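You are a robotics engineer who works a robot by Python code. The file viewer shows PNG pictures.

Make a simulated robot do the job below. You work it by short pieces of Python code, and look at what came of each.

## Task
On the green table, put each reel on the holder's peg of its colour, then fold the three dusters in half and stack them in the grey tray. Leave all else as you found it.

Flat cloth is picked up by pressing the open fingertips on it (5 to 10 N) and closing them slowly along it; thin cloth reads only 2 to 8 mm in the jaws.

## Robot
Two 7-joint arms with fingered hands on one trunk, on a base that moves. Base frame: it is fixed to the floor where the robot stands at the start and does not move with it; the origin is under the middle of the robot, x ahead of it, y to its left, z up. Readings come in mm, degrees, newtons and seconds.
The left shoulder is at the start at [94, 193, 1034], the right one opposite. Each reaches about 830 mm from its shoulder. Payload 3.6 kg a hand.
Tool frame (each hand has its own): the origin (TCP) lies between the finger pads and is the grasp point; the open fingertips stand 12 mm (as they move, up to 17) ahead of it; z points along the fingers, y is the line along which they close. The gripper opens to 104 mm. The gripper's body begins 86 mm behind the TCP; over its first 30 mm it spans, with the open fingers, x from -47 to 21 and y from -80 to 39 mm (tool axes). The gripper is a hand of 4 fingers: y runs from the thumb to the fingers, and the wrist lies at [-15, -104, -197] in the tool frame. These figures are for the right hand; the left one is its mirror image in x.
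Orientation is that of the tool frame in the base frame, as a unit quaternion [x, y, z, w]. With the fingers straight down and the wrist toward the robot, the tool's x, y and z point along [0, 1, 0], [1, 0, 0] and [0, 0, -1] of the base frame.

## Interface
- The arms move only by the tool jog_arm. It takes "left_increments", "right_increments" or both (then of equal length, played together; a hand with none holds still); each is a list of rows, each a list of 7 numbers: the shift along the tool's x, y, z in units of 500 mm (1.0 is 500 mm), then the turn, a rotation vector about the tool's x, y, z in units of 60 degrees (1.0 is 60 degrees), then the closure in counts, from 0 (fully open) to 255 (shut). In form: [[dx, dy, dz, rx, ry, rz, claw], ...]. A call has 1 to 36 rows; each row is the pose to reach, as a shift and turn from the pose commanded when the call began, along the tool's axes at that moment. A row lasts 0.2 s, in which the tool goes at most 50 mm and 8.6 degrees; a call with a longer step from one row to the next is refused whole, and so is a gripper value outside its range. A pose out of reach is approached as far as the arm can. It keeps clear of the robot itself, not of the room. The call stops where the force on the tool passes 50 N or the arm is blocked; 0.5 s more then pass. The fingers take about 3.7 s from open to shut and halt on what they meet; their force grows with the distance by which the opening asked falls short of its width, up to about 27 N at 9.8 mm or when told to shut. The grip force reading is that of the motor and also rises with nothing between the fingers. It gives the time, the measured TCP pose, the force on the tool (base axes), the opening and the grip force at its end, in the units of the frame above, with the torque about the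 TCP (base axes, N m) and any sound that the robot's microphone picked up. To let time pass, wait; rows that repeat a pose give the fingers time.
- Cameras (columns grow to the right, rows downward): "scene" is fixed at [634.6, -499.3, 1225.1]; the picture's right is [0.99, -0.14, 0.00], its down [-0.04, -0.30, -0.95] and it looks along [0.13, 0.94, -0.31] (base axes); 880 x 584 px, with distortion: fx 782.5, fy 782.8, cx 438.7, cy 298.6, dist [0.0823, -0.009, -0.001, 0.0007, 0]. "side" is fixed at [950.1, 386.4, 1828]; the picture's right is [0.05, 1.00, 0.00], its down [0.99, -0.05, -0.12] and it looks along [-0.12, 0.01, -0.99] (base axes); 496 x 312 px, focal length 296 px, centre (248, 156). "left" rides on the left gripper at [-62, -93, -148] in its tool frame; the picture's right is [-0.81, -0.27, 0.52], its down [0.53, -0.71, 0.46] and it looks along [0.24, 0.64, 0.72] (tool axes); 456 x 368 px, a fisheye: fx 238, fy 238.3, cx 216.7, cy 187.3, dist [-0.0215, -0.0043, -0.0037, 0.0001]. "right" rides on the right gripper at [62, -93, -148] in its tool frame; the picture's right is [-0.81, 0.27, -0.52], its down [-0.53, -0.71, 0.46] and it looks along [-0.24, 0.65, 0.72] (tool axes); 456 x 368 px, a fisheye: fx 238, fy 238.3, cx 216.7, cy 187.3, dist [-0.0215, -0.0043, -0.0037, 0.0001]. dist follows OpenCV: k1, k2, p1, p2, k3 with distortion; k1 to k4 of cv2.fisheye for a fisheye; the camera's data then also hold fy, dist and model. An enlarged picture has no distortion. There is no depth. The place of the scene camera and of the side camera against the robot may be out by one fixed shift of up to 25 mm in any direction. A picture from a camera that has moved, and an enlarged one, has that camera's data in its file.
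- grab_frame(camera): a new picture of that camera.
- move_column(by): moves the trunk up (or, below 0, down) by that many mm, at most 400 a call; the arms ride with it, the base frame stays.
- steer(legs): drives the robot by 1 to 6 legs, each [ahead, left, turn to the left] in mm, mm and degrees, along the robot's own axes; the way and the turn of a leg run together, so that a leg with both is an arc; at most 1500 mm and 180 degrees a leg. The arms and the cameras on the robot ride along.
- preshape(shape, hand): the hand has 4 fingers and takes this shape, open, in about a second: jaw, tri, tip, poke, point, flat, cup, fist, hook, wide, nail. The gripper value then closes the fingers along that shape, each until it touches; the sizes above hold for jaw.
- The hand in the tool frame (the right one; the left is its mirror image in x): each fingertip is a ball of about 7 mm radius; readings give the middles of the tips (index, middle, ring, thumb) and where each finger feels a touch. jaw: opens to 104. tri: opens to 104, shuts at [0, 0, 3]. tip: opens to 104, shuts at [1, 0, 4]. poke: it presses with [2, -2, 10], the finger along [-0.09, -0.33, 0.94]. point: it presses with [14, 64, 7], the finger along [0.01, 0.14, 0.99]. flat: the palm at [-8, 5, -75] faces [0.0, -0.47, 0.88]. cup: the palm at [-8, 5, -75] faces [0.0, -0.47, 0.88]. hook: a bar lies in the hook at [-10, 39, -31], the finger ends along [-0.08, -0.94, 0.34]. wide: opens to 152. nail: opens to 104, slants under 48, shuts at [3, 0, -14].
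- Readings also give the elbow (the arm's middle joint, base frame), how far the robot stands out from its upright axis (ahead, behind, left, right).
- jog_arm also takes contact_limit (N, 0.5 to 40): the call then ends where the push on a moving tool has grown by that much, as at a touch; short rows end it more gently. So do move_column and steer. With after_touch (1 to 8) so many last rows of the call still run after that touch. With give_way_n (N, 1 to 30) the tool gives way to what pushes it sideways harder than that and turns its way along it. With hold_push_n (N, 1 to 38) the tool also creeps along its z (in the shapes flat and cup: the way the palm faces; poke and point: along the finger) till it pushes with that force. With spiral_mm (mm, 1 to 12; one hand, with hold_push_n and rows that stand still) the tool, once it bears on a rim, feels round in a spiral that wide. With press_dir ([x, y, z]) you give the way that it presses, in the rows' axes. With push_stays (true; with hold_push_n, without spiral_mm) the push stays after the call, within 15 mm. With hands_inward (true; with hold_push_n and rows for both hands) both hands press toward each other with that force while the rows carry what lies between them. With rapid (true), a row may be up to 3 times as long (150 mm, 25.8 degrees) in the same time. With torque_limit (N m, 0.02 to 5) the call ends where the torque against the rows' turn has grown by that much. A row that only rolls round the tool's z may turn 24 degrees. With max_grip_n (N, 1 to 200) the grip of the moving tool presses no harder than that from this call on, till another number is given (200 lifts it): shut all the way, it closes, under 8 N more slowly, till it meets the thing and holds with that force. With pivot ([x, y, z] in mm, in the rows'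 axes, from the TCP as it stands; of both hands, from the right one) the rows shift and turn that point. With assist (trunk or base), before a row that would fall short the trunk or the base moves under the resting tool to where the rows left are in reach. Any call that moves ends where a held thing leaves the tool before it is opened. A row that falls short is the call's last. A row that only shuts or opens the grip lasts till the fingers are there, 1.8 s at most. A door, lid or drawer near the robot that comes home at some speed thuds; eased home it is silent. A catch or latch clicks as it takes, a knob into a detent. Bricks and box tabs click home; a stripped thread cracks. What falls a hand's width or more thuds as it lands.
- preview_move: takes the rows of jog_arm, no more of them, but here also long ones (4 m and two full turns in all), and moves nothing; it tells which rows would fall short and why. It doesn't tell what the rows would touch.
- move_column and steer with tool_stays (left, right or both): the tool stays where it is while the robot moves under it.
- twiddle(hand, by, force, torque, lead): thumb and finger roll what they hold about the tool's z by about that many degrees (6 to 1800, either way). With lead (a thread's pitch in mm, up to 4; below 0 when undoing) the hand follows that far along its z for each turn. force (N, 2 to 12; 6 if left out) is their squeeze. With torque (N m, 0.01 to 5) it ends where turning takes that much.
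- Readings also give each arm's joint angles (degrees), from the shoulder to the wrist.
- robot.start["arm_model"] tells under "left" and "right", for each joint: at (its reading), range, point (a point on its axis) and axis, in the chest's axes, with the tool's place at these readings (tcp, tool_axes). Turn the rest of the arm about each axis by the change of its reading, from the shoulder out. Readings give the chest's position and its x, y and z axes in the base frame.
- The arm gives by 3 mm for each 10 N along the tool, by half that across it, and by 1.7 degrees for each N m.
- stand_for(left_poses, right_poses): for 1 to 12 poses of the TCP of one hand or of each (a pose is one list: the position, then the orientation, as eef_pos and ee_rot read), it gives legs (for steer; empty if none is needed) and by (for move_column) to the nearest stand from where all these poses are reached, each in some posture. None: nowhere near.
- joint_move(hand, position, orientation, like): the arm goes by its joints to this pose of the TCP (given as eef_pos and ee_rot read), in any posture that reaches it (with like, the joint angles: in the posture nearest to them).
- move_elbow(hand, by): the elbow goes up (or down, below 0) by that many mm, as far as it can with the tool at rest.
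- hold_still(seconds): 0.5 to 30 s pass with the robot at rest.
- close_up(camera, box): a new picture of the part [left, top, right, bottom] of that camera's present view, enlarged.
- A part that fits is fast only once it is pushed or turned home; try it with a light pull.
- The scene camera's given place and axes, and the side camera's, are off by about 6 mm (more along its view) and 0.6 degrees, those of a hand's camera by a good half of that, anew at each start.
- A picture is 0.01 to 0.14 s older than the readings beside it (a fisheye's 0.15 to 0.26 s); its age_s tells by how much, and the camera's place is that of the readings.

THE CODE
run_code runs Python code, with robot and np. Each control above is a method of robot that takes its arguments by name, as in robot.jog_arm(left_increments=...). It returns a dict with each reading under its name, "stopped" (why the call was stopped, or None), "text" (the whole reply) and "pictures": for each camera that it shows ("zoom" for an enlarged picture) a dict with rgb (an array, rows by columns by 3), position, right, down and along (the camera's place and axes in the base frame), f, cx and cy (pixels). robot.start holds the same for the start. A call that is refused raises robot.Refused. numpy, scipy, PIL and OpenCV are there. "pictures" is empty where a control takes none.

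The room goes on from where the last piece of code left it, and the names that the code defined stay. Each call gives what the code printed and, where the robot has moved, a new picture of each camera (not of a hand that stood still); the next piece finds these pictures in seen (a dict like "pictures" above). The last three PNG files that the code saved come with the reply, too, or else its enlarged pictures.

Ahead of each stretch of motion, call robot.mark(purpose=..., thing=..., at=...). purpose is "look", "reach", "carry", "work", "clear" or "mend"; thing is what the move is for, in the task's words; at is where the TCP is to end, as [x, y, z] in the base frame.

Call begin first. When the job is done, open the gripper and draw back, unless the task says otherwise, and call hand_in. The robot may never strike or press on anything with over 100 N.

Request:
begin()

```text
The code runs in /workdir/runs/start0.
clock: 0.0
left_eef_pos: [459.8, 388.5, 972.1]
left_ee_rot: [0.707, 0.707, 0.0, 0.0]
left_ft_force: [0.0, 0.0, 0.0]
left_wrist_torque: [0.0, 0.0, 0.0]
left_gripper_width: 103.8
left_gripper_force: 0.1
left_shape: jaw
left_fingertips: [[-6.0, 57.6, 2.5], [11.5, 59.1, 4.5], [27.4, 60.6, -1.0], [0.8, -58.9, 1.8]]
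left_joint angles: [58.7, 82.4, 10.2, 117.4, 81.4, -89.5, 25.8]
left_elbow: [134.0, 503.0, 1011.0]
right_eef_pos: [460.3, -11.6, 965.7]
right_ee_rot: [0.707, 0.707, -0.001, -0.001]
right_ft_force: [0.0, 0.0, 0.0]
right_wrist_torque: [0.0, 0.0, 0.0]
right_gripper_width: 103.8
right_gripper_force: 0.0
right_shape: jaw
right_fingertips: [[5.8, 58.1, 3.3], [-10.9, 58.8, 4.7], [-27.6, 58.8, 0.1], [0.1, -59.1, 1.5]]
right_joint angles: [146.2, 28.2, -83.6, 123.4, 76.5, -96.7, 93.6]
right_elbow: [364.0, -315.0, 1135.0]
trunk travel left (down, up): [-261.0, 275.0]
robot x, y, heading: [-2.0, -1.4, -0.1]
stands out: [540.0, 290.0, 570.0, 380.0]
chest position: [77.5, 0.0, 1045.4]
chest axes: [[0.8072, 0.0, -0.5903], [0.0, 1.0, 0.0], [0.5903, 0.0, 0.8072]]
at 0 s; pictures: scene, right, left, side
```

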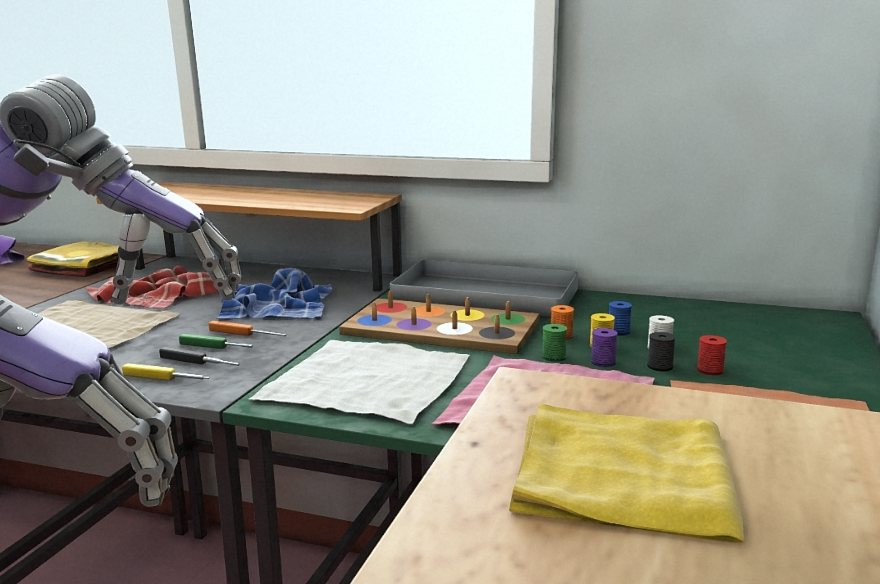

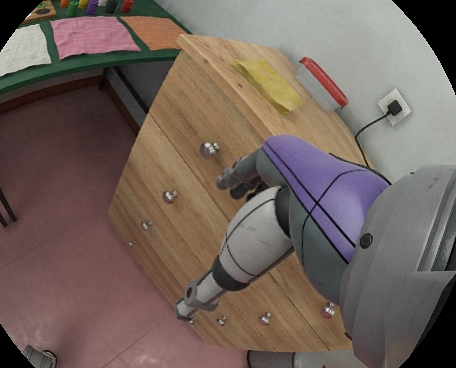

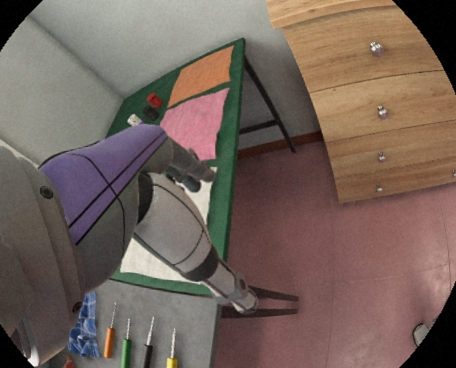

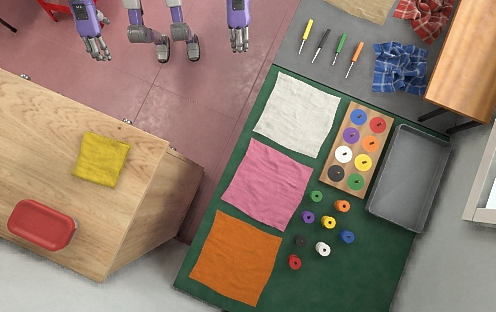

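```python
import numpy as np, cv2, json
from PIL import Image
print(robot.start.keys())
for k,v in robot.start['pictures'].items():
    print(k, {a:(b if a!='rgb' else b.shape) for a,b in v.items()})
print(robot.start['arm_model'])
r=robot.close_up(camera='side', box=[170,50,470,312])
z=r['pictures']['zoom']; print({a:(b if a!='rgb' else b.shape) for a,b in z.items()})
Zside=z
r=robot.close_up(camera='scene', box=[320,240,760,420])
z=r['pictures']['zoom']; print({a:(b if a!='rgb' else b.shape) for a,b in z.items()})
Zscene=z
```

```text
dict_keys(['stopped', 'text', 'clock', 'left_eef_pos', 'left_ee_rot', 'left_ft_force', 'left_wrist_torque', 'left_gripper_width', 'left_gripper_force', 'left_shape', 'left_fingertips', 'left_joint angles', 'left_elbow', 'right_eef_pos', 'right_ee_rot', 'right_ft_force', 'right_wrist_torque', 'right_gripper_width', 'right_gripper_force', 'right_shape', 'right_fingertips', 'right_joint angles', 'right_elbow', 'trunk travel left (down, up)', 'robot x, y, heading', 'stands out', 'chest position', 'chest axes', 'pictures', 'arm_model'])
scene {'position': array([ 634.6, -499.3, 1225.1]), 'right': array([ 0.9907, -0.1363,  0.    ]), 'down': array([-0.0419, -0.3042, -0.9517]), 'along': array([ 0.1297,  0.9428, -0.3071]), 'f': 782.5, 'cx': 438.7, 'cy': 298.6, 'fy': 782.8, 'dist': array([ 0.0823, -0.009 , -0.001 ,  0.0007,  0.    ]), 'model': 'radial', 'age_s': 0.052, 'rgb': (584, 880, 3)}
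right {'position': array([ 367.7,   50.4, 1113.2]), 'right': array([ 0.2753, -0.8107,  0.5167]), 'down': array([-0.7139, -0.5323, -0.4549]), 'along': array([ 0.6438, -0.2437, -0.7254]), 'f': 238.0, 'cx': 216.7, 'cy': 187.3, 'fy': 238.3, 'dist': array([-0.0215, -0.0043, -0.0037,  0.0001]), 'model': 'fisheye', 'age_s': 0.157, 'rgb': (368, 456, 3)}
left {'position': array([ 367. ,  326. , 1119.8]), 'right': array([-0.2745, -0.8102, -0.5177]), 'down': array([-0.7132,  0.5327, -0.4554]), 'along': array([ 0.6449,  0.2443, -0.7241]), 'f': 238.0, 'cx': 216.7, 'cy': 187.3, 'fy': 238.3, 'dist': array([-0.0215, -0.0043, -0.0037,  0.0001]), 'model': 'fisheye', 'age_s': 0.217, 'rgb': (368, 456, 3)}
side {'position': array([ 950.1,  386.4, 1828. ]), 'right': array([0.0534, 0.9986, 0.    ]), 'down': array([ 0.9917, -0.053 , -0.1173]), 'along': array([-0.1171,  0.0063, -0.9931]), 'f': 295.8, 'cx': 248.0, 'cy': 156.0, 'age_s': 0.053, 'rgb': (312, 496, 3)}
{'left': {'at': [58.71, 82.35, 10.21, 117.35, 81.38, -89.52, 25.75], 'range': [[-66.0, 170.0], [-23.0, 147.0], [-147.0, 147.0], [2.0, 144.0], [-164.0, 164.0], [-115.0, 115.0], [-172.0, 172.0]], 'point': [[20.0, 124.6, 0.0], [20.0, 192.6, 0.0], [30.6, 285.4, -6.5], [66.0, 502.5, 5.6], [98.5, 488.5, 95.6], [151.1, 403.4, 263.9], [203.8, 403.4, 248.0]], 'axis': [[0.0, -1.0, 0.0], [0.5194, 0.0, 0.8545], [-0.1137, -0.9911, 0.0691], [0.9256, -0.131, -0.3552], [-0.2685, 0.4344, -0.8598], [-0.1252, -0.9007, -0.416], [-0.9573, -0.0004, 0.289]], 'slides': [False, False, False, False, False, False, False], 'tcp': [351.9, 388.5, 166.5], 'tool_axes': [[-0.0004, 1.0, 0.0], [0.8069, 0.0003, 0.5906], [0.5906, 0.0003, -0.8069]]}, 'right': {'at': [146.16, 28.23, -83.6, 123.44, 76.54, -96.68, 93.62], 'range': [[-66.0, 170.0], [-23.0, 147.0], [-147.0, 147.0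], [2.0, 144.0], [-164.0, 164.0], [-115.0, 115.0], [-172.0, 172.0]], 'point': [[20.0, -124.6, 0.0], [20.0, -192.6, 0.0], [65.9, -236.9, 68.5], [178.0, -314.7, 241.5], [180.7, -220.7, 264.2], [155.4, -26.6, 259.2], [208.1, -26.6, 243.2]], 'axis': [[0.0, -1.0, 0.0], [0.8306, 0.0, -0.5568], [0.4906, -0.473, 0.7318], [-0.8548, -0.0982, 0.5096], [-0.1292, 0.9913, -0.0258], [0.2898, 0.0626, 0.955], [0.9569, -0.0002, -0.2903]], 'slides': [False, False, False, False, False, False, False], 'tcp': [356.1, -11.6, 161.4], 'tool_axes': [[0.0003, 1.0, 0.0005], [0.8078, -0.0006, 0.5895], [0.5895, 0.0002, -0.8078]]}}
{'position': array([ 950.1,  386.4, 1828. ]), 'right': array([0.0534, 0.9986, 0.    ]), 'down': array([ 0.9917, -0.053 , -0.1173]), 'along': array([-0.1171,  0.0063, -0.9931]), 'f': 352.2, 'cx': 200.7, 'cy': 126.2, 'age_s': 0.053, 'rgb': (312, 496, 3)}
{'position': array([ 634.6, -499.3, 1225.1]), 'right': array([ 0.9907, -0.1363,  0.    ]), 'down': array([-0.0419, -0.3042, -0.9517]), 'along': array([ 0.1297,  0.9428, -0.3071]), 'f': 1581.8, 'cx': 239.4, 'cy': 226.8, 'age_s': 0.052, 'rgb': (580, 880, 3)}
at 0 s; pictures: 002_zoom.png, 003_zoom.png
```

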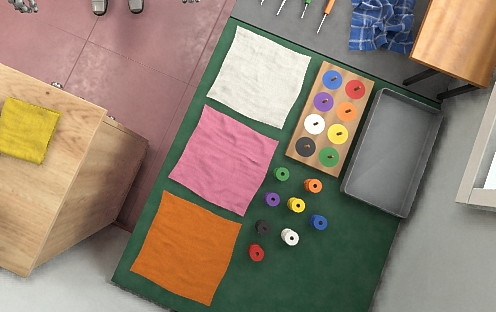

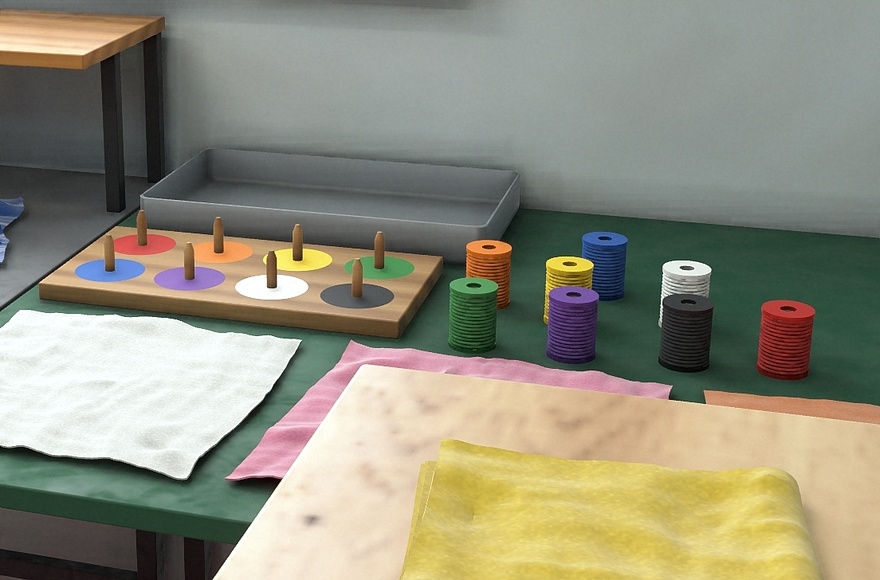

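```python
def zoom(cam, box):
    return robot.close_up(camera=cam, box=box)['pictures']['zoom']
def save(p,name,scale=1):
    im=Image.fromarray(np.asarray(p['rgb'] if isinstance(p,dict) else p).astype(np.uint8))
    if scale!=1: im=im.resize((int(im.width*scale),int(im.height*scale)),Image.LANCZOS)
    im.save(name)
def info(p): return {a:(np.round(b,4).tolist() if isinstance(b,np.ndarray) else b) for a,b in p.items() if a!='rgb'}
Z1=zoom('side',[305,95,405,200]); print(info(Z1))
Z2=zoom('side',[275,185,375,280]); print(info(Z2))
save(Z1,'a1.png',2); save(Z2,'a2.png',2)
Z3=zoom('scene',[335,255,545,375]); print(info(Z3))
Z4=zoom('scene',[535,275,735,395]); print(info(Z4))
Image.fromarray(np.vstack([Z3['rgb'],Z4['rgb']])).save('a3.png')
print(Z1['rgb'].shape,Z2['rgb'].shape,Z3['rgb'].shape,Z4['rgb'].shape)
```

```text
{'position': [950.1, 386.4, 1828.0], 'right': [0.0534, 0.9986, 0.0], 'down': [0.9917, -0.053, -0.1173], 'along': [-0.1171, 0.0063, -0.9931], 'f': 878.8, 'cx': -69.9, 'cy': 181.3, 'age_s': 0.053}
{'position': [950.1, 386.4, 1828.0], 'right': [0.0534, 0.9986, 0.0], 'down': [0.9917, -0.053, -0.1173], 'along': [-0.1171, 0.0063, -0.9931], 'f': 971.3, 'cx': -4.9, 'cy': -95.2, 'age_s': 0.053}
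{'position': [634.6, -499.3, 1225.1], 'right': [0.9907, -0.1363, 0.0], 'down': [-0.0419, -0.3042, -0.9517], 'along': [0.1297, 0.9428, -0.3071], 'f': 3283.4, 'cx': 434.6, 'cy': 221.3, 'age_s': 0.052}
{'position': [634.6, -499.3, 1225.1], 'right': [0.9907, -0.1363, 0.0], 'down': [-0.0419, -0.3042, -0.9517], 'along': [0.1297, 0.9428, -0.3071], 'f': 3501.0, 'cx': -429.7, 'cy': 127.5, 'age_s': 0.052}
(312, 496, 3) (312, 496, 3) (580, 880, 3) (580, 880, 3)
at 0 s; pictures: a1.png, a2.png, a3.png
```

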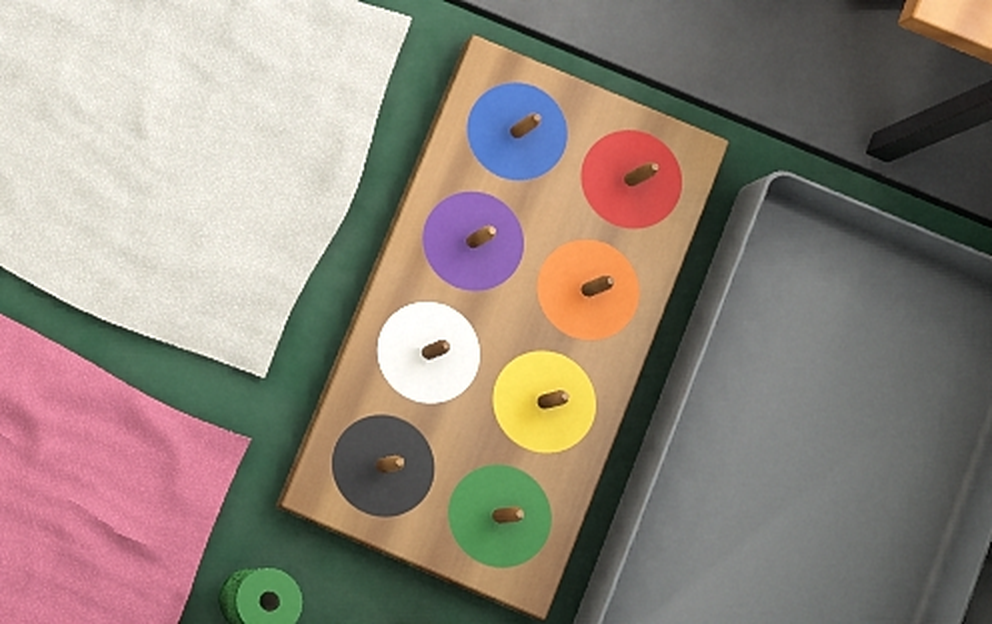

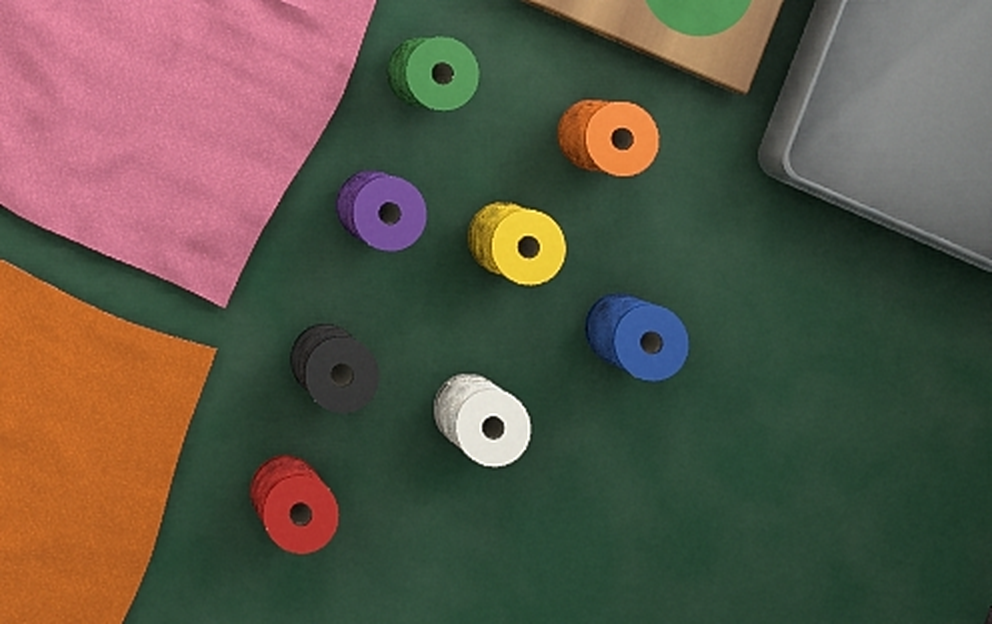

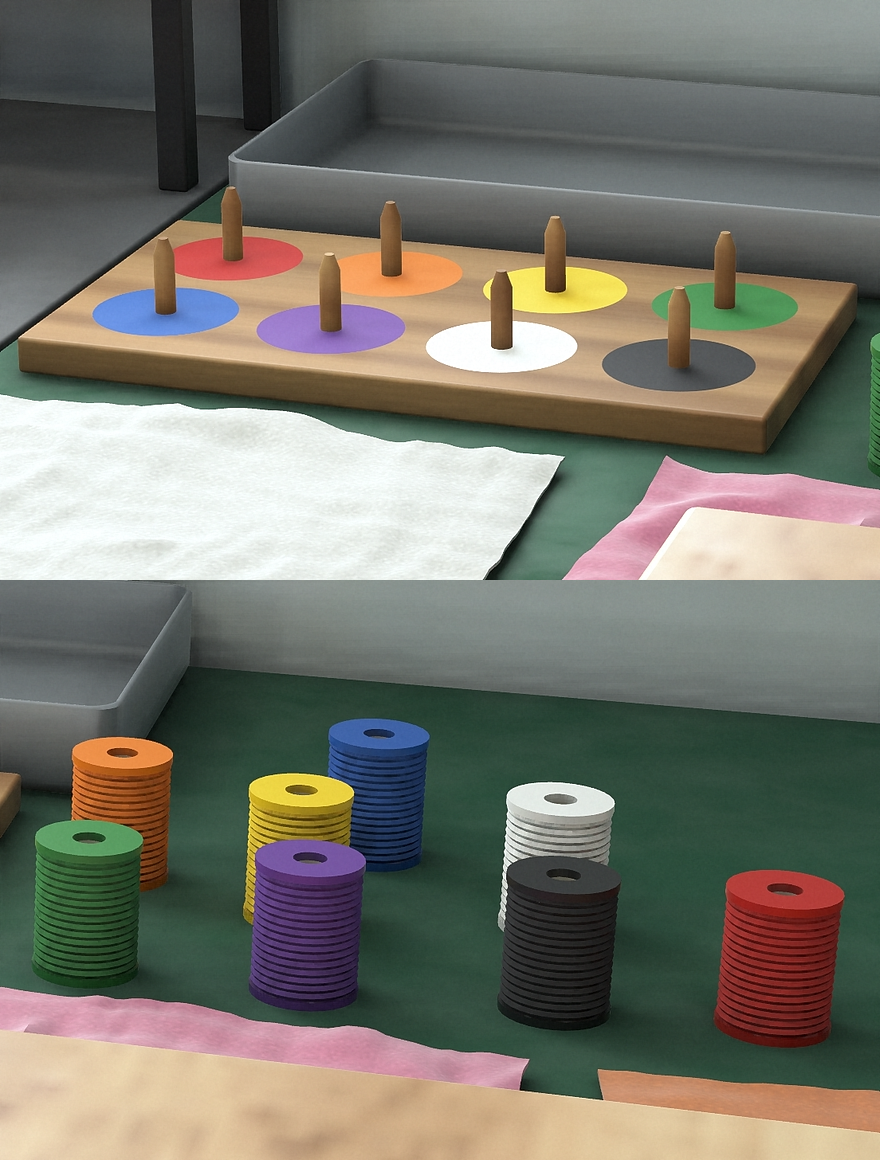

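```python
def ray(p,u,v):
    fx=p['f']; fy=p.get('fy',fx)
    m=p.get('model',None)
    if m=='fisheye':
        K=np.array([[fx,0,p['cx']],[0,fy,p['cy']],[0,0,1.]])
        xd=(u-p['cx'])/fx; yd=(v-p['cy'])/fy
        td=np.hypot(xd,yd); k=p['dist']; t=td
        for _ in range(20):
            t2=t*t
            f=t*(1+k[0]*t2+k[1]*t2**2+k[2]*t2**3+k[3]*t2**4)-td
            df=1+3*k[0]*t2+5*k[1]*t2**2+7*k[2]*t2**3+9*k[3]*t2**4
            t-=f/df
        s=np.sin(t)/td if td>1e-9 else 1
        d=np.array([xd*s,yd*s,np.cos(t)])
    elif m=='radial':
        K=np.array([[fx,0,p['cx']],[0,fy,p['cy']],[0,0,1.]])
        x,y=cv2.undistortPoints(np.array([[[u,v]]],float),K,np.array(p['dist']))[0,0]
        d=np.array([x,y,1.])
    else:
        d=np.array([(u-p['cx'])/fx,(v-p['cy'])/fy,1.])
    w=d[0]*np.array(p['right'])+d[1]*np.array(p['down'])+d[2]*np.array(p['along'])
    return np.array(p['position'],float), w/np.linalg.norm(w)
def proj(p,P):
    P=np.asarray(P,float)-p['position']
    c=np.array([P@p['right'],P@p['down'],P@p['along']])
    fx=p['f']; fy=p.get('fy',fx); m=p.get('model',None)
    if m=='fisheye':
        r=np.hypot(c[0],c[1]); t=np.arctan2(r,c[2]); k=p['dist']; t2=t*t
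        td=t*(1+k[0]*t2+k[1]*t2**2+k[2]*t2**3+k[3]*t2**4)
        s=td/r if r>1e-9 else 0
        return np.array([fx*c[0]*s+p['cx'],fy*c[1]*s+p['cy']])
    x,y=c[0]/c[2],c[1]/c[2]
    if m=='radial':
        k1,k2,p1,p2,k3=p['dist']; r2=x*x+y*y; R=1+k1*r2+k2*r2*r2+k3*r2**3
        x,y=x*R+2*p1*x*y+p2*(r2+2*x*x), y*R+p1*(r2+2*y*y)+2*p2*x*y
    return np.array([fx*x+p['cx'],fy*y+p['cy']])
def tri(rays):
    A=np.zeros((3,3)); b=np.zeros(3)
    for o,d in rays:
        M=np.eye(3)-np.outer(d,d); A+=M; b+=M@o
    P=np.linalg.solve(A,b)
    return P,[float(np.round(np.linalg.norm(np.cross(P-o,d)),1)) for o,d in rays]
def onz(p,u,v,z):
    o,d=ray(p,u,v); return o+d*(z-o[2])/d[2]
h2=lambda a:((a[0]+.5)/2-.5,(a[1]+.5)/2-.5)
tipS=dict(blue=(535,119),red=(653,168),purple=(490,231),orange=(607,282),white=(445,346),yellow=(563,397),black=(399,462),green=(519,515))
discS=dict(blue=(517,131),red=(632,179),purple=(473,241),orange=(588,289),white=(428,352),yellow=(544,402),black=(383,466),green=(500,516))
tipC=dict(red=(231,188),blue=(163,238),orange=(390,202),purple=(329,254),yellow=(555,217),white=(501,271),green=(725,232),black=(679,287))
discC=dict(red=(233,258),blue=(166,311),orange=(391,273),purple=(331,328),yellow=(555,289),white=(501,346),green=(724,306),black=(679,364))
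reelS=dict(green=(442,73),orange=(622,138),purple=(389,212),yellow=(528,246),blue=(651,342),black=(342,374),white=(493,427),red=(301,514))
reelC=dict(orange=(122,752),green=(89,837),yellow=(301,790),purple=(310,857),blue=(379,733),white=(560,799),black=(563,874),red=(785,888))
np.set_printoptions(precision=1,suppress=True,linewidth=150)
TIP={};DISC={};REEL={}
for c in tipS:
    TIP[c],e1=tri([ray(Z1,*h2(tipS[c])),ray(Z3,*tipC[c])])
    DISC[c],e2=tri([ray(Z1,*h2(discS[c])),ray(Z3,*discC[c])])
    REEL[c],e3=tri([ray(Z2,*h2(reelS[c])),ray(Z4,reelC[c][0],reelC[c][1]-580)])
    print(c,TIP[c],e1,DISC[c],e2,REEL[c],e3)
```

```text
blue [701.2 805.5 797.3] [1.6, 1.6] [701.1 806.6 764.8] [0.9, 0.9] [1118.7  718.5  804.1] [4.0, 4.0]
red [734.9 873.3 796.8] [1.5, 1.5] [734.8 874.9 764.1] [1.0, 1.0] [1192.8  532.8  807.2] [4.8, 4.8]
purple [767.7 771.7 798.4] [2.0, 2.0] [768.  772.8 765.8] [1.6, 1.6] [1046.   589.   804.7] [3.9, 3.9]
orange [801.6 838.2 798.3] [2.4, 2.4] [801.4 840.3 765.5] [1.6, 1.6] [1015.3  713.3  802.7] [3.5, 3.5]
white [834.5 738.6 799. ] [2.6, 2.6] [834.4 738.8 766.8] [2.3, 2.3] [1156.1  633.8  805.2] [4.4, 4.4]
yellow [868.2 805.1 799.2] [2.7, 2.7] [868.5 806.4 766.6] [2.4, 2.4] [1067.2  659.6  803.8] [3.8, 3.8]
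black [901.  705.  800.6] [3.0, 3.0] [901.6 705.2 768. ] [2.8, 2.8] [1125.5  558.7  805.8] [4.5, 4.5]
green [935.1 772.4 800.1] [3.4, 3.4] [935.3 773.1 767.3] [2.9, 2.9] [976.7 622.2 803.3] [3.6, 3.6]
at 0 s; pictures: none, as the robot has not moved
```

```python
S0=robot.start['pictures']['side']; C0=robot.start['pictures']['scene']
save(S0,'a1.png',2.5)
Z5=zoom('side',[180,55,350,315]); print(info(Z5))
save(Z5,'a2.png',3)
Z6=zoom('side',[340,100,480,250]); print(info(Z6))
save(Z6,'a3.png',2.5)
```

```text
Traceback (most recent call last):
  File "code4", line 4, in <module>
    Z5=zoom('side',[180,55,350,315]); print(info(Z5))
  File "code2", line 3, in zoom
    return robot.close_up(camera=cam, box=box)['pictures']['zoom']
           ~~~~~~~~~~~~~~^^^^^^^^^^^^^^^^^^^^^
Refused: 315 is not a number from 0 to 312
at 0 s; pictures: a1.png
```

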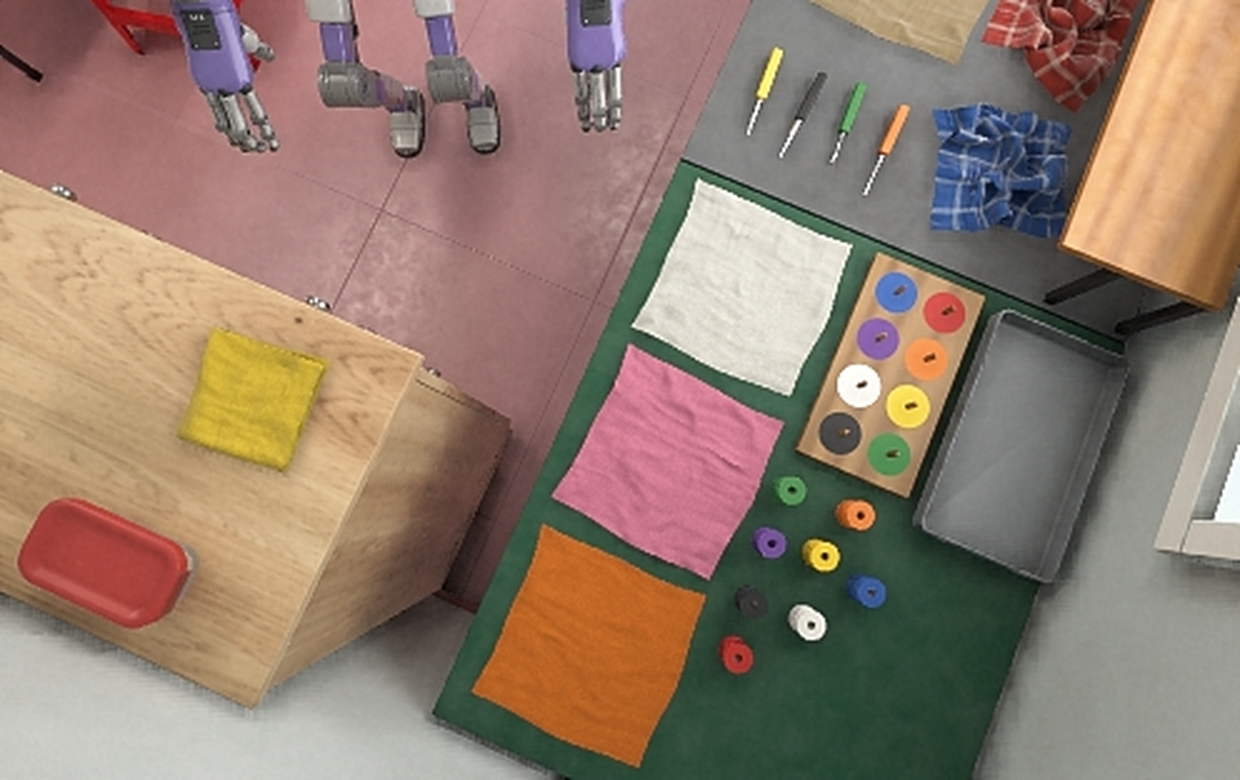

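```python
hk=lambda a,k:((a[0]+.5)/k-.5,(a[1]+.5)/k-.5)
def S(u,v,z=750): return onz(S0,*hk((u,v),2.5),z)
pts=dict(tabFL=(682,160),tabFR=(432,713),tabBL=(1128,342),
 w1=(697,180),w2=(852,243),w3=(791,394),w4=(632,326),
 p1=(630,345),p2=(783,421),p3=(709,578),p4=(552,496),
 o1=(542,525),o2=(705,595),o3=(640,767),o4=(472,691))
for k,v in pts.items(): print(k,S(*v))
for k,v in dict(t1=(1000,310),t2=(1130,362),t3=(1050,584),t4=(918,524)).items(): print(k,S(*v,790))
# chest corner
o1=ray(S0,*hk((421,355),2.5)); o2=ray(C0,500,367)
print('chest corner',tri([o1,o2]))
zc=tri([o1,o2])[0][2]
for v in [(421,355),(257,707),(0,170)]: print('chest',S(*v,zc))
print('chest floor',S(511,420,0),S(442,592,0))
print('feet',S(405,155,20),S(485,152,20))
print('table corner',tri([ray(S0,*hk((682,160),2.5)),ray(C0,223,414)]))
```

```text
tabFL [474.4 505.4 750. ]
tabFR [1261.3  105.9  750. ]
tabBL [ 790.5 1146.5  750. ]
w1 [507.3 526.1 750. ]
w2 [618.2 752.3 750. ]
w3 [841.1 642.4 750. ]
w4 [727.3 415.1 750. ]
p1 [755.7 410.5 750. ]
p2 [880.1 627.5 750. ]
p3 [1098.1  504.5  750. ]
p4 [970.5 286.  750. ]
o1 [1010.9  269.9  750. ]
o2 [1121.3  497.2  750. ]
o3 [1348.3  391.9  750. ]
o4 [1234.7  162.6  750. ]
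t1 [740.4 941.5 790. ]
t2 [ 825.3 1117.3  790. ]
t3 [1125.6  966.5  790. ]
t4 [1035.1  793.9  790. ]
chest corner (array([785.4, 153.5, 943. ]), [4.0, 4.0])
chest [789.2 152.6 943. ]
chest [1188.3  -44.2  943. ]
chest [ 527.1 -367.5  943. ]
chest floor [792.9 122.6   0. ] [1199.6  -58.6    0. ]
feet [ 101.  -120.9   20. ] [103.9  83.7  20. ]
table corner (array([474.5, 505.6, 746.2]), [1.7, 1.7])
at 0 s; pictures: none, as the robot has not moved
```

```python
from scipy.spatial.transform import Rotation as Rot
O=np.array([474.4,505.4]); ang=np.arctan2(105.9-505.4,1261.3-474.4)
U=np.array([np.cos(ang),np.sin(ang),0]); N=np.array([-np.sin(ang),np.cos(ang),0]); ZZ=np.array([0,0,1.])
HEAD=np.degrees(ang)+90
def T(s,d,z=750): return np.array([O[0],O[1],0])+s*U+d*N+z*ZZ
def toT(P):
    P=np.asarray(P,float); q=P-np.array([O[0],O[1],0]); return np.array([q@U,q@N,P[2]])
def Rdown(yaw,tilt=0,roll=0):
    # yaw: heading (deg, base frame) of tool y; tilt: fingers lean forward
    R0=np.array([[0,1,0],[1,0,0],[0,0,-1.]]).T
    return Rot.from_euler('z',yaw,degrees=True).as_matrix()@Rot.from_euler('y',-tilt,degrees=True).as_matrix()@Rot.from_euler('x',roll,degrees=True).as_matrix()@R0
def pose(P,R): return list(map(float,P))+list(map(float,Rot.from_matrix(R).as_quat()))
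print(HEAD)
for c in REEL: print(c,toT(REEL[c]),toT(TIP[c]))
for k,v in pts.items(): print(k,toT(S(*v)))
for k,v in dict(t1=(1000,310),t2=(1130,362),t3=(1050,584),t4=(918,524)).items(): print(k,toT(S(*v,790)))
rp=[pose(REEL[c]-[0,0,20],Rdown(HEAD)) for c in ['red','blue','green']]+[pose(TIP[c]+[0,0,50],Rdown(HEAD)) for c in ['red','blue','green']]
print(robot.stand_for(right_poses=rp)['text'])
print(robot.stand_for(right_poses=[pose(T(316,670,800),Rdown(HEAD))],left_poses=[pose(T(96,670,800),Rdown(HEAD))])['text'])
print(robot.stand_for(right_poses=[pose(T(316,670,800),Rdown(HEAD,25))],left_poses=[pose(T(96,670,800),Rdown(HEAD,25))])['text'])
Za=zoom('side',[60,0,270,110]); save(Za,'a1.png',2); print(info(Za))
Zb=zoom('scene',[0,330,480,584]); save(Zb,'a2.png',1); print(info(Zb))
```

```text
63.08362350833471
blue [478.1 481.7 804.1] [ 66.4 370.2 797.3]
red [628.2 349.6 807.2] [ 65.7 445.9 796.8]
purple [471.9 333.3 804.7] [140.9 370.2 798.4]
orange [388.2 430.2 802.7] [141.1 444.9 798.3]
white [549.7 423.1 805.2] [215.5 370.9 799. ]
yellow [458.8 405.8 803.8] [215.5 445.5 799.2]
black [556.4 342.3 805.8] [290.  371.1 800.6]
green [395.  331.6 803.3] [290.  446.6 800.1]
tabFL [ -0.   -0.1 750. ]
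tabFR [882.5   0.  750. ]
tabBL [ -8.3 714.7 750. ]
w1 [ 19.9  33.3 750. ]
w2 [ 16.4 285.3 750. ]
w3 [265.  288.2 750. ]
w4 [266.4  33.9 750. ]
p1 [293.8  42.7 750. ]
p2 [306.4 292.6 750. ]
p3 [556.5 281.5 750. ]
p4 [541.7  28.9 750. ]
o1 [585.   32.9 750. ]
o2 [580.5 285.6 750. ]
o3 [830.6 294.3 750. ]
o4 [833.2  38.5 750. ]
t1 [ 39.8 509.3 790. ]
t2 [ 35.9 704.4 790. ]
t3 [371.9 705.9 790. ]
t4 [369.4 511.1 790. ]
legs: [[450.0, 225.0, 0.0], [0.0, 0.0, 90.0]]
by: -100.0
legs: None
by: None
legs: None
by: None
{'position': [950.1, 386.4, 1828.0], 'right': [0.0534, 0.9986, 0.0], 'down': [0.9917, -0.053, -0.1173], 'along': [-0.1171, 0.0063, -0.9931], 'f': 698.5, 'cx': 444.0, 'cy': 368.5, 'age_s': 0.053}
{'position': [634.6, -499.3, 1225.1], 'right': [0.9907, -0.1363, 0.0], 'down': [-0.0419, -0.3042, -0.9517], 'along': [0.1297, 0.9428, -0.3071], 'f': 1464.3, 'cx': 802.7, 'cy': 25.4, 'age_s': 0.052}
at 0 s; pictures: scene, side, a1.png, a2.png
```

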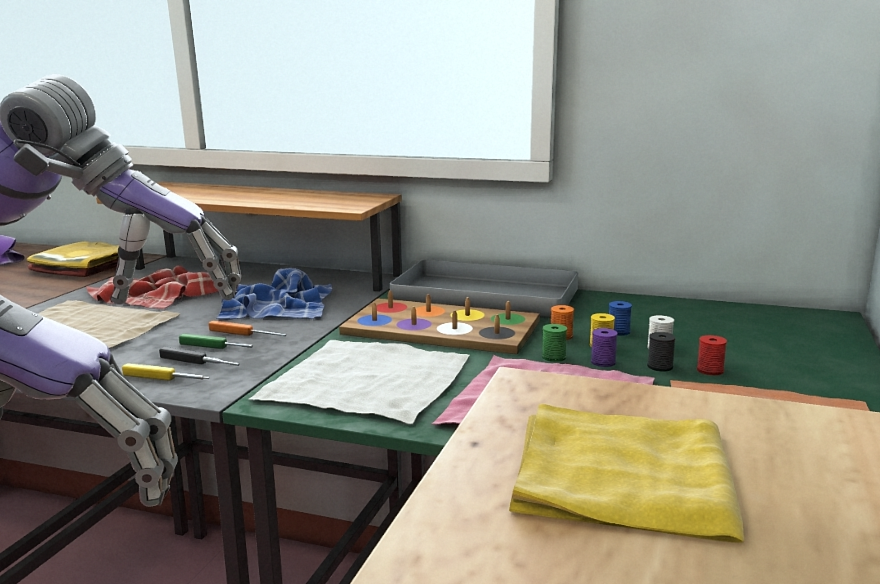

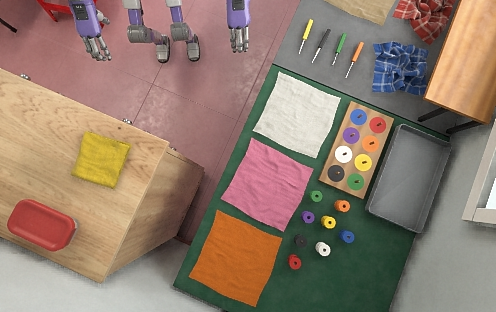

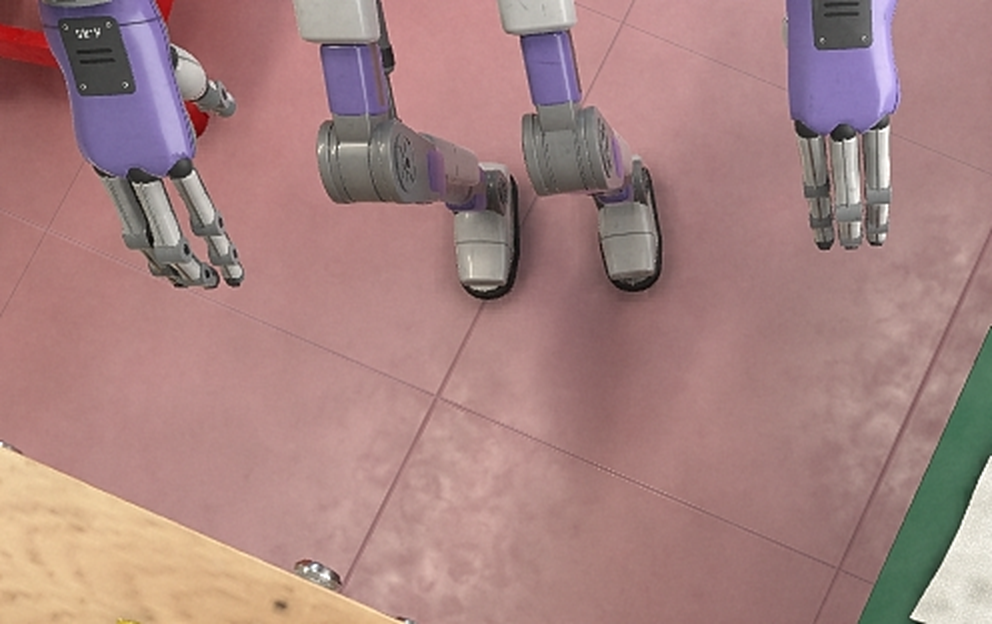

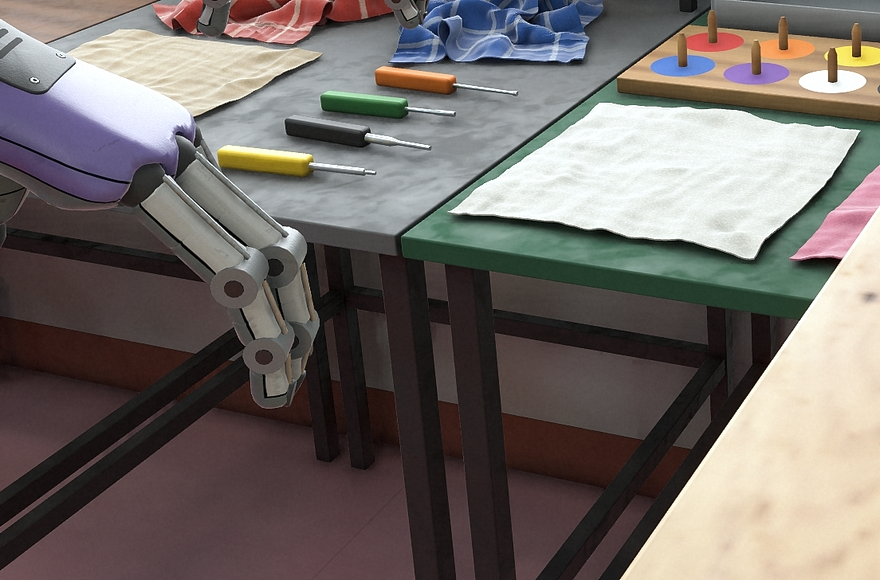

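```python
def ony(p,u,v,y):
    o,d=ray(p,u,v); return o+d*(y-o[1])/d[1]
print('knee R',ony(Za,*h2((365,160)),-115),ony(Za,*h2((365,160)),-100),'knee L',ony(Za,*h2((567,152)),100),ony(Za,*h2((567,152)),85))
print('thigh R',ony(Za,*h2((340,20)),-115),'L',ony(Za,*h2((538,15)),90))
print('toes',onz(Za,*h2((485,298)),0),onz(Za,*h2((632,291)),0))
# which stands does stand_for offer for single far poses?
for s,d,z,hand in [(206,608,790,'right'),(206,608,790,'left'),(316,670,800,'right'),(96,670,800,'left'),(316,560,800,'right'),(810,160,750,'right'),(600,160,750,'left'),(700,280,750,'left')]:
    for tilt in (0,30):
        r=robot.stand_for(**{hand+'_poses':[pose(T(s,d,z),Rdown(HEAD,tilt))]})
        L=r.get('legs')
        if L:
            x=y=th=0
            for a,b,c in L:
                x+=a*np.cos(th)-b*np.sin(th); y+=a*np.sin(th)+b*np.cos(th); th+=np.radians(c)
            print(hand,s,d,tilt,L,r['by'],'stand T',toT([x,y,0])[:2],np.degrees(th)-HEAD)
        else: print(hand,s,d,tilt,L,r.get('by'))
```

```text
knee R [ 157.3 -115.   459.1] [ 181.  -100.   500.1] knee L [174.7 100.  485. ] [134.1  85.  414.7]
thigh R [  44.8 -115.   523.5] L [ 70.6  90.  553.4]
toes [ 100.3 -121.1    0. ] [101.   80.1   0. ]
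right 206 608 0 [[450.0, 225.0, 0.0], [0.0, 0.0, 90.0]] -200.0 stand T [ 105.2 -261.1] 26.91637649166529
right 206 608 30 [[450.0, 225.0, 0.0], [0.0, 0.0, 90.0]] -100.0 stand T [ 105.2 -261.1] 26.91637649166529
left 206 608 0 [[450.0, 225.0, 0.0]] -100.0 stand T [ 105.2 -261.1] -63.08362350833471
left 206 608 30 [[450.0, 225.0, 0.0]] -100.0 stand T [ 105.2 -261.1] -63.08362350833471
right 316 670 0 None None
right 316 670 30 [[450.0, 225.0, 0.0], [0.0, 0.0, 90.0]] -200.0 stand T [ 105.2 -261.1] 26.91637649166529
left 96 670 0 [[150.0, 525.0, 0.0], [0.0, 0.0, -15.0]] -100.0 stand T [-298.1 -129.4] -78.08362350833471
left 96 670 30 [[150.0, 525.0, 0.0], [0.0, 0.0, -15.0]] -100.0 stand T [-298.1 -129.4] -78.08362350833471
right 316 560 0 [[450.0, 225.0, 0.0], [0.0, 0.0, 90.0]] -100.0 stand T [ 105.2 -261.1] 26.91637649166529
right 316 560 30 [[450.0, 225.0, 0.0], [0.0, 0.0, 90.0]] 0.0 stand T [ 105.2 -261.1] 26.91637649166529
right 810 160 0 [[450.0, 150.0, 0.0], [0.0, 0.0, 60.0]] -100.0 stand T [ 139.1 -327.9] -3.0836235083347177
right 810 160 30 [[450.0, 150.0, 0.0], [0.0, 0.0, 30.0]] -200.0 stand T [ 139.1 -327.9] -33.08362350833471
left 600 160 0 [[450.0, 150.0, 0.0]] -100.0 stand T [ 139.1 -327.9] -63.08362350833471
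left 600 160 30 [[375.0, 0.0, 0.0]] -200.0 stand T [ 140.2 -495.6] -63.08362350833471
left 700 280 0 [[450.0, 225.0, 0.0], [0.0, 0.0, -30.0]] -200.0 stand T [ 105.2 -261.1] -93.08362350833471
left 700 280 30 [[450.0, 150.0, 0.0], [0.0, 0.0, -30.0]] -100.0 stand T [ 139.1 -327.9] -93.08362350833471
at 0 s; pictures: scene, side
```

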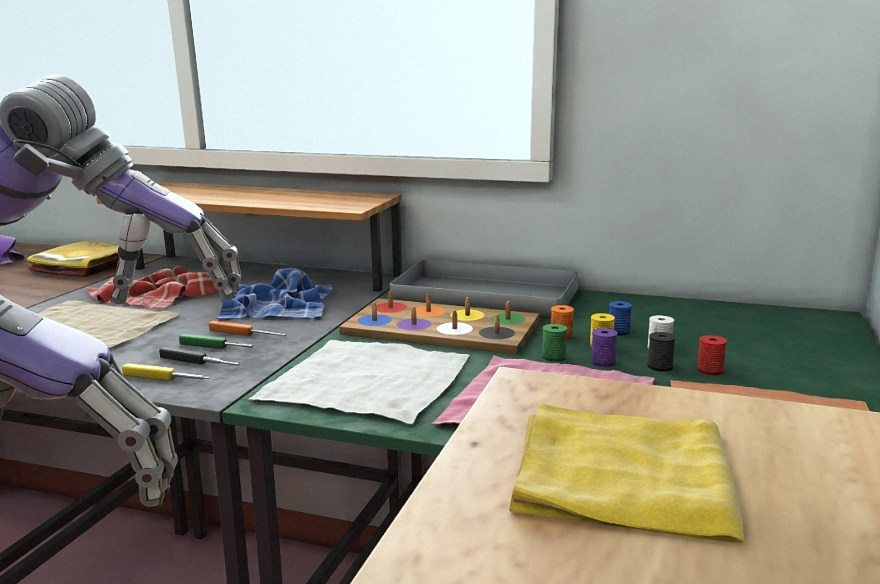

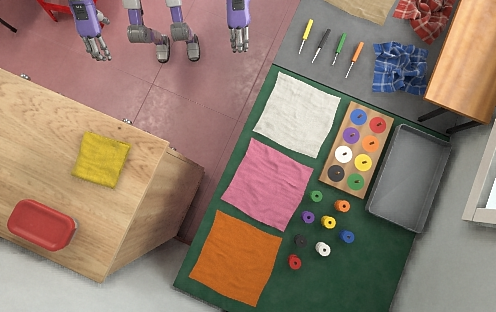

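```python
AM=robot.start['arm_model']
def fk(hand,q,chest_p,chest_R,full=False):
    m=AM[hand]; R=np.eye(3); t=np.zeros(3); pts=[]; axs=[]
    for i in range(7):
        p=np.array(m['point'][i]); a=np.array(m['axis'][i]); a=a/np.linalg.norm(a)
        pts.append(R@p+t); axs.append(R@a)
        Ri=Rot.from_rotvec(a*np.radians(q[i]-m['at'][i])).as_matrix()
        t=t+R@(p-Ri@p); R=R@Ri
    P=R@np.array(m['tcp'])+t; Rt=R@np.array(m['tool_axes']).T
    W=lambda v:chest_p+chest_R@v
    if full: return W(P),chest_R@Rt,[W(p) for p in pts],[chest_R@a for a in axs]
    return W(P),chest_R@Rt
st=robot.start
cp=np.array(st['chest position']); cR=np.array(st['chest axes']).T
for h in ('left','right'):
    P,R_,pts_,ax_=fk(h,st[h+'_joint angles'],cp,cR,True); print(h,P,[p.round() for p in pts_])
    print(np.linalg.norm(pts_[3]-pts_[1]),np.linalg.norm(pts_[5]-pts_[3]),np.linalg.norm(P-pts_[5]))
r=robot.preview_move(right_increments=[[0,0.2,0,0,0,0,0],[0,0.6,0.2,0,0,0,0],[0,0.8,0.2,0,0,0,0]])
print(r['text']); print(r.keys())
```

```text
left [459.7 388.3 972.1] [array([  94.,  125., 1034.]), array([  94.,  193., 1034.]), array([  98.,  285., 1022.]), array([ 134.,  503., 1011.]), array([ 213.,  488., 1065.]), array([ 355.,  403., 1169.]), array([ 388.,  403., 1125.])]
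313.3455358821938 289.4540124022114 223.67544156503126
right [460.5 -11.5 965.8] [array([  94., -125., 1034.]), array([  94., -193., 1034.]), array([ 171., -237., 1062.]), array([ 364., -315., 1135.]), array([ 379., -221., 1152.]), array([ 356.,  -26., 1163.]), array([ 389.,  -26., 1119.])]
313.36371929236384 289.5266485861362 223.76689298616552
right hand would fall short: row 3 (row 3: the arm is stretched; short by 83.0 mm and 0.0 degrees; no clear posture reaches the last pose from here; it does with the base 200.0 mm ahead and 0.0 to the left; with assist the robot looks for a place from which the rows are in reach)
right fingertips at the last pose, as now bent (base frame): [[918.0, -6.0, 862.0], [919.0, -23.0, 861.0], [919.0, -40.0, 865.0], [801.0, -12.0, 863.0]]
dict_keys(['stopped', 'text', 'right hand would fall short', 'right fingertips at the last pose, as now bent (base frame)', 'pictures'])
at 0 s; pictures: scene, side
```

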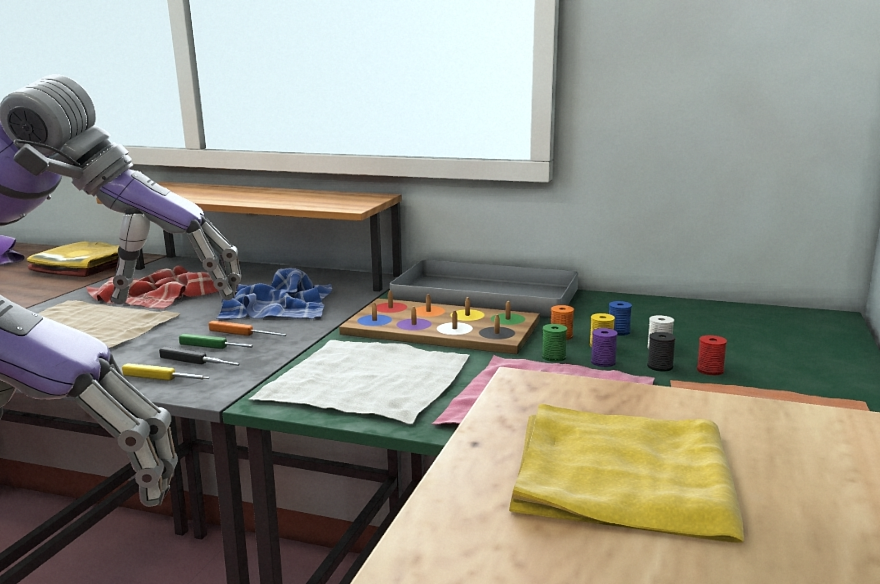

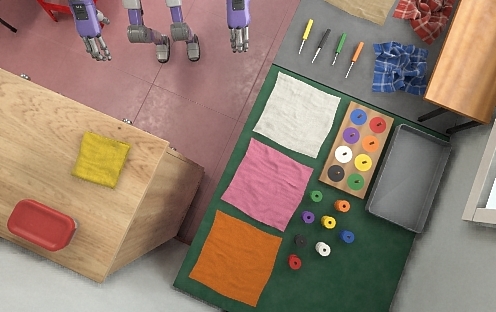

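```python
def Rq(q): return Rot.from_quat(q).as_matrix()
def tips(st,h):
    P=np.array(st[h+'_eef_pos']); R=Rq(st[h+'_ee_rot'])
    return np.array([P+R@np.array(t) for t in st[h+'_fingertips']])
def draw(p,Ps,name=None,k=1,col=(255,0,255),im=None):
    if im is None: im=cv2.resize(np.ascontiguousarray(p['rgb']).astype(np.uint8),None,fx=k,fy=k,interpolation=cv2.INTER_CUBIC)
    for P in Ps:
        u,v=(proj(p,P)+.5)*k-.5
        if abs(u)<1e4 and abs(v)<1e4: cv2.drawMarker(im,(int(round(u)),int(round(v))),col,cv2.MARKER_CROSS,9,1)
    if name: Image.fromarray(im).save(name)
    return im
allt=np.vstack([tips(st,'left'),tips(st,'right')])
a=draw(Za,allt,k=2)
Zc=zoom('scene',[60,200,300,520]); b=draw(Zc,allt,k=1)
Image.fromarray(a).save('a1.png'); Image.fromarray(b).save('a2.png')
Ps=[S(*v) for v in pts.values()]+list(REEL.values())+[np.array([787,153,943.])]
ZL=zoom('left',[70,20,330,320]); ZR=zoom('right',[0,0,240,200])
Image.fromarray(np.vstack([draw(ZL,Ps,k=2),draw(ZR,Ps,k=2)])).save('a3.png')
print(info(ZL),info(ZR),info(Zc))
```

```text
{'position': [367.0, 326.0, 1119.8], 'right': [-0.2745, -0.8102, -0.5177], 'down': [-0.7132, 0.5327, -0.4554], 'along': [0.6449, 0.2443, -0.7241], 'f': 249.2, 'cx': 263.0, 'cy': 267.0, 'age_s': 0.217} {'position': [367.7, 50.4, 1113.2], 'right': [0.2753, -0.8107, 0.5167], 'down': [-0.7139, -0.5323, -0.4549], 'along': [0.6438, -0.2437, -0.7254], 'f': 200.6, 'cx': 430.0, 'cy': 430.0, 'age_s': 0.157} {'position': [634.6, -499.3, 1225.1], 'right': [0.9907, -0.1363, 0.0], 'down': [-0.0419, -0.3042, -0.9517], 'along': [0.1297, 0.9428, -0.3071], 'f': 1428.8, 'cx': 820.8, 'cy': 179.1, 'age_s': 0.052}
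at 0 s; pictures: a1.png, a2.png, a3.png
```

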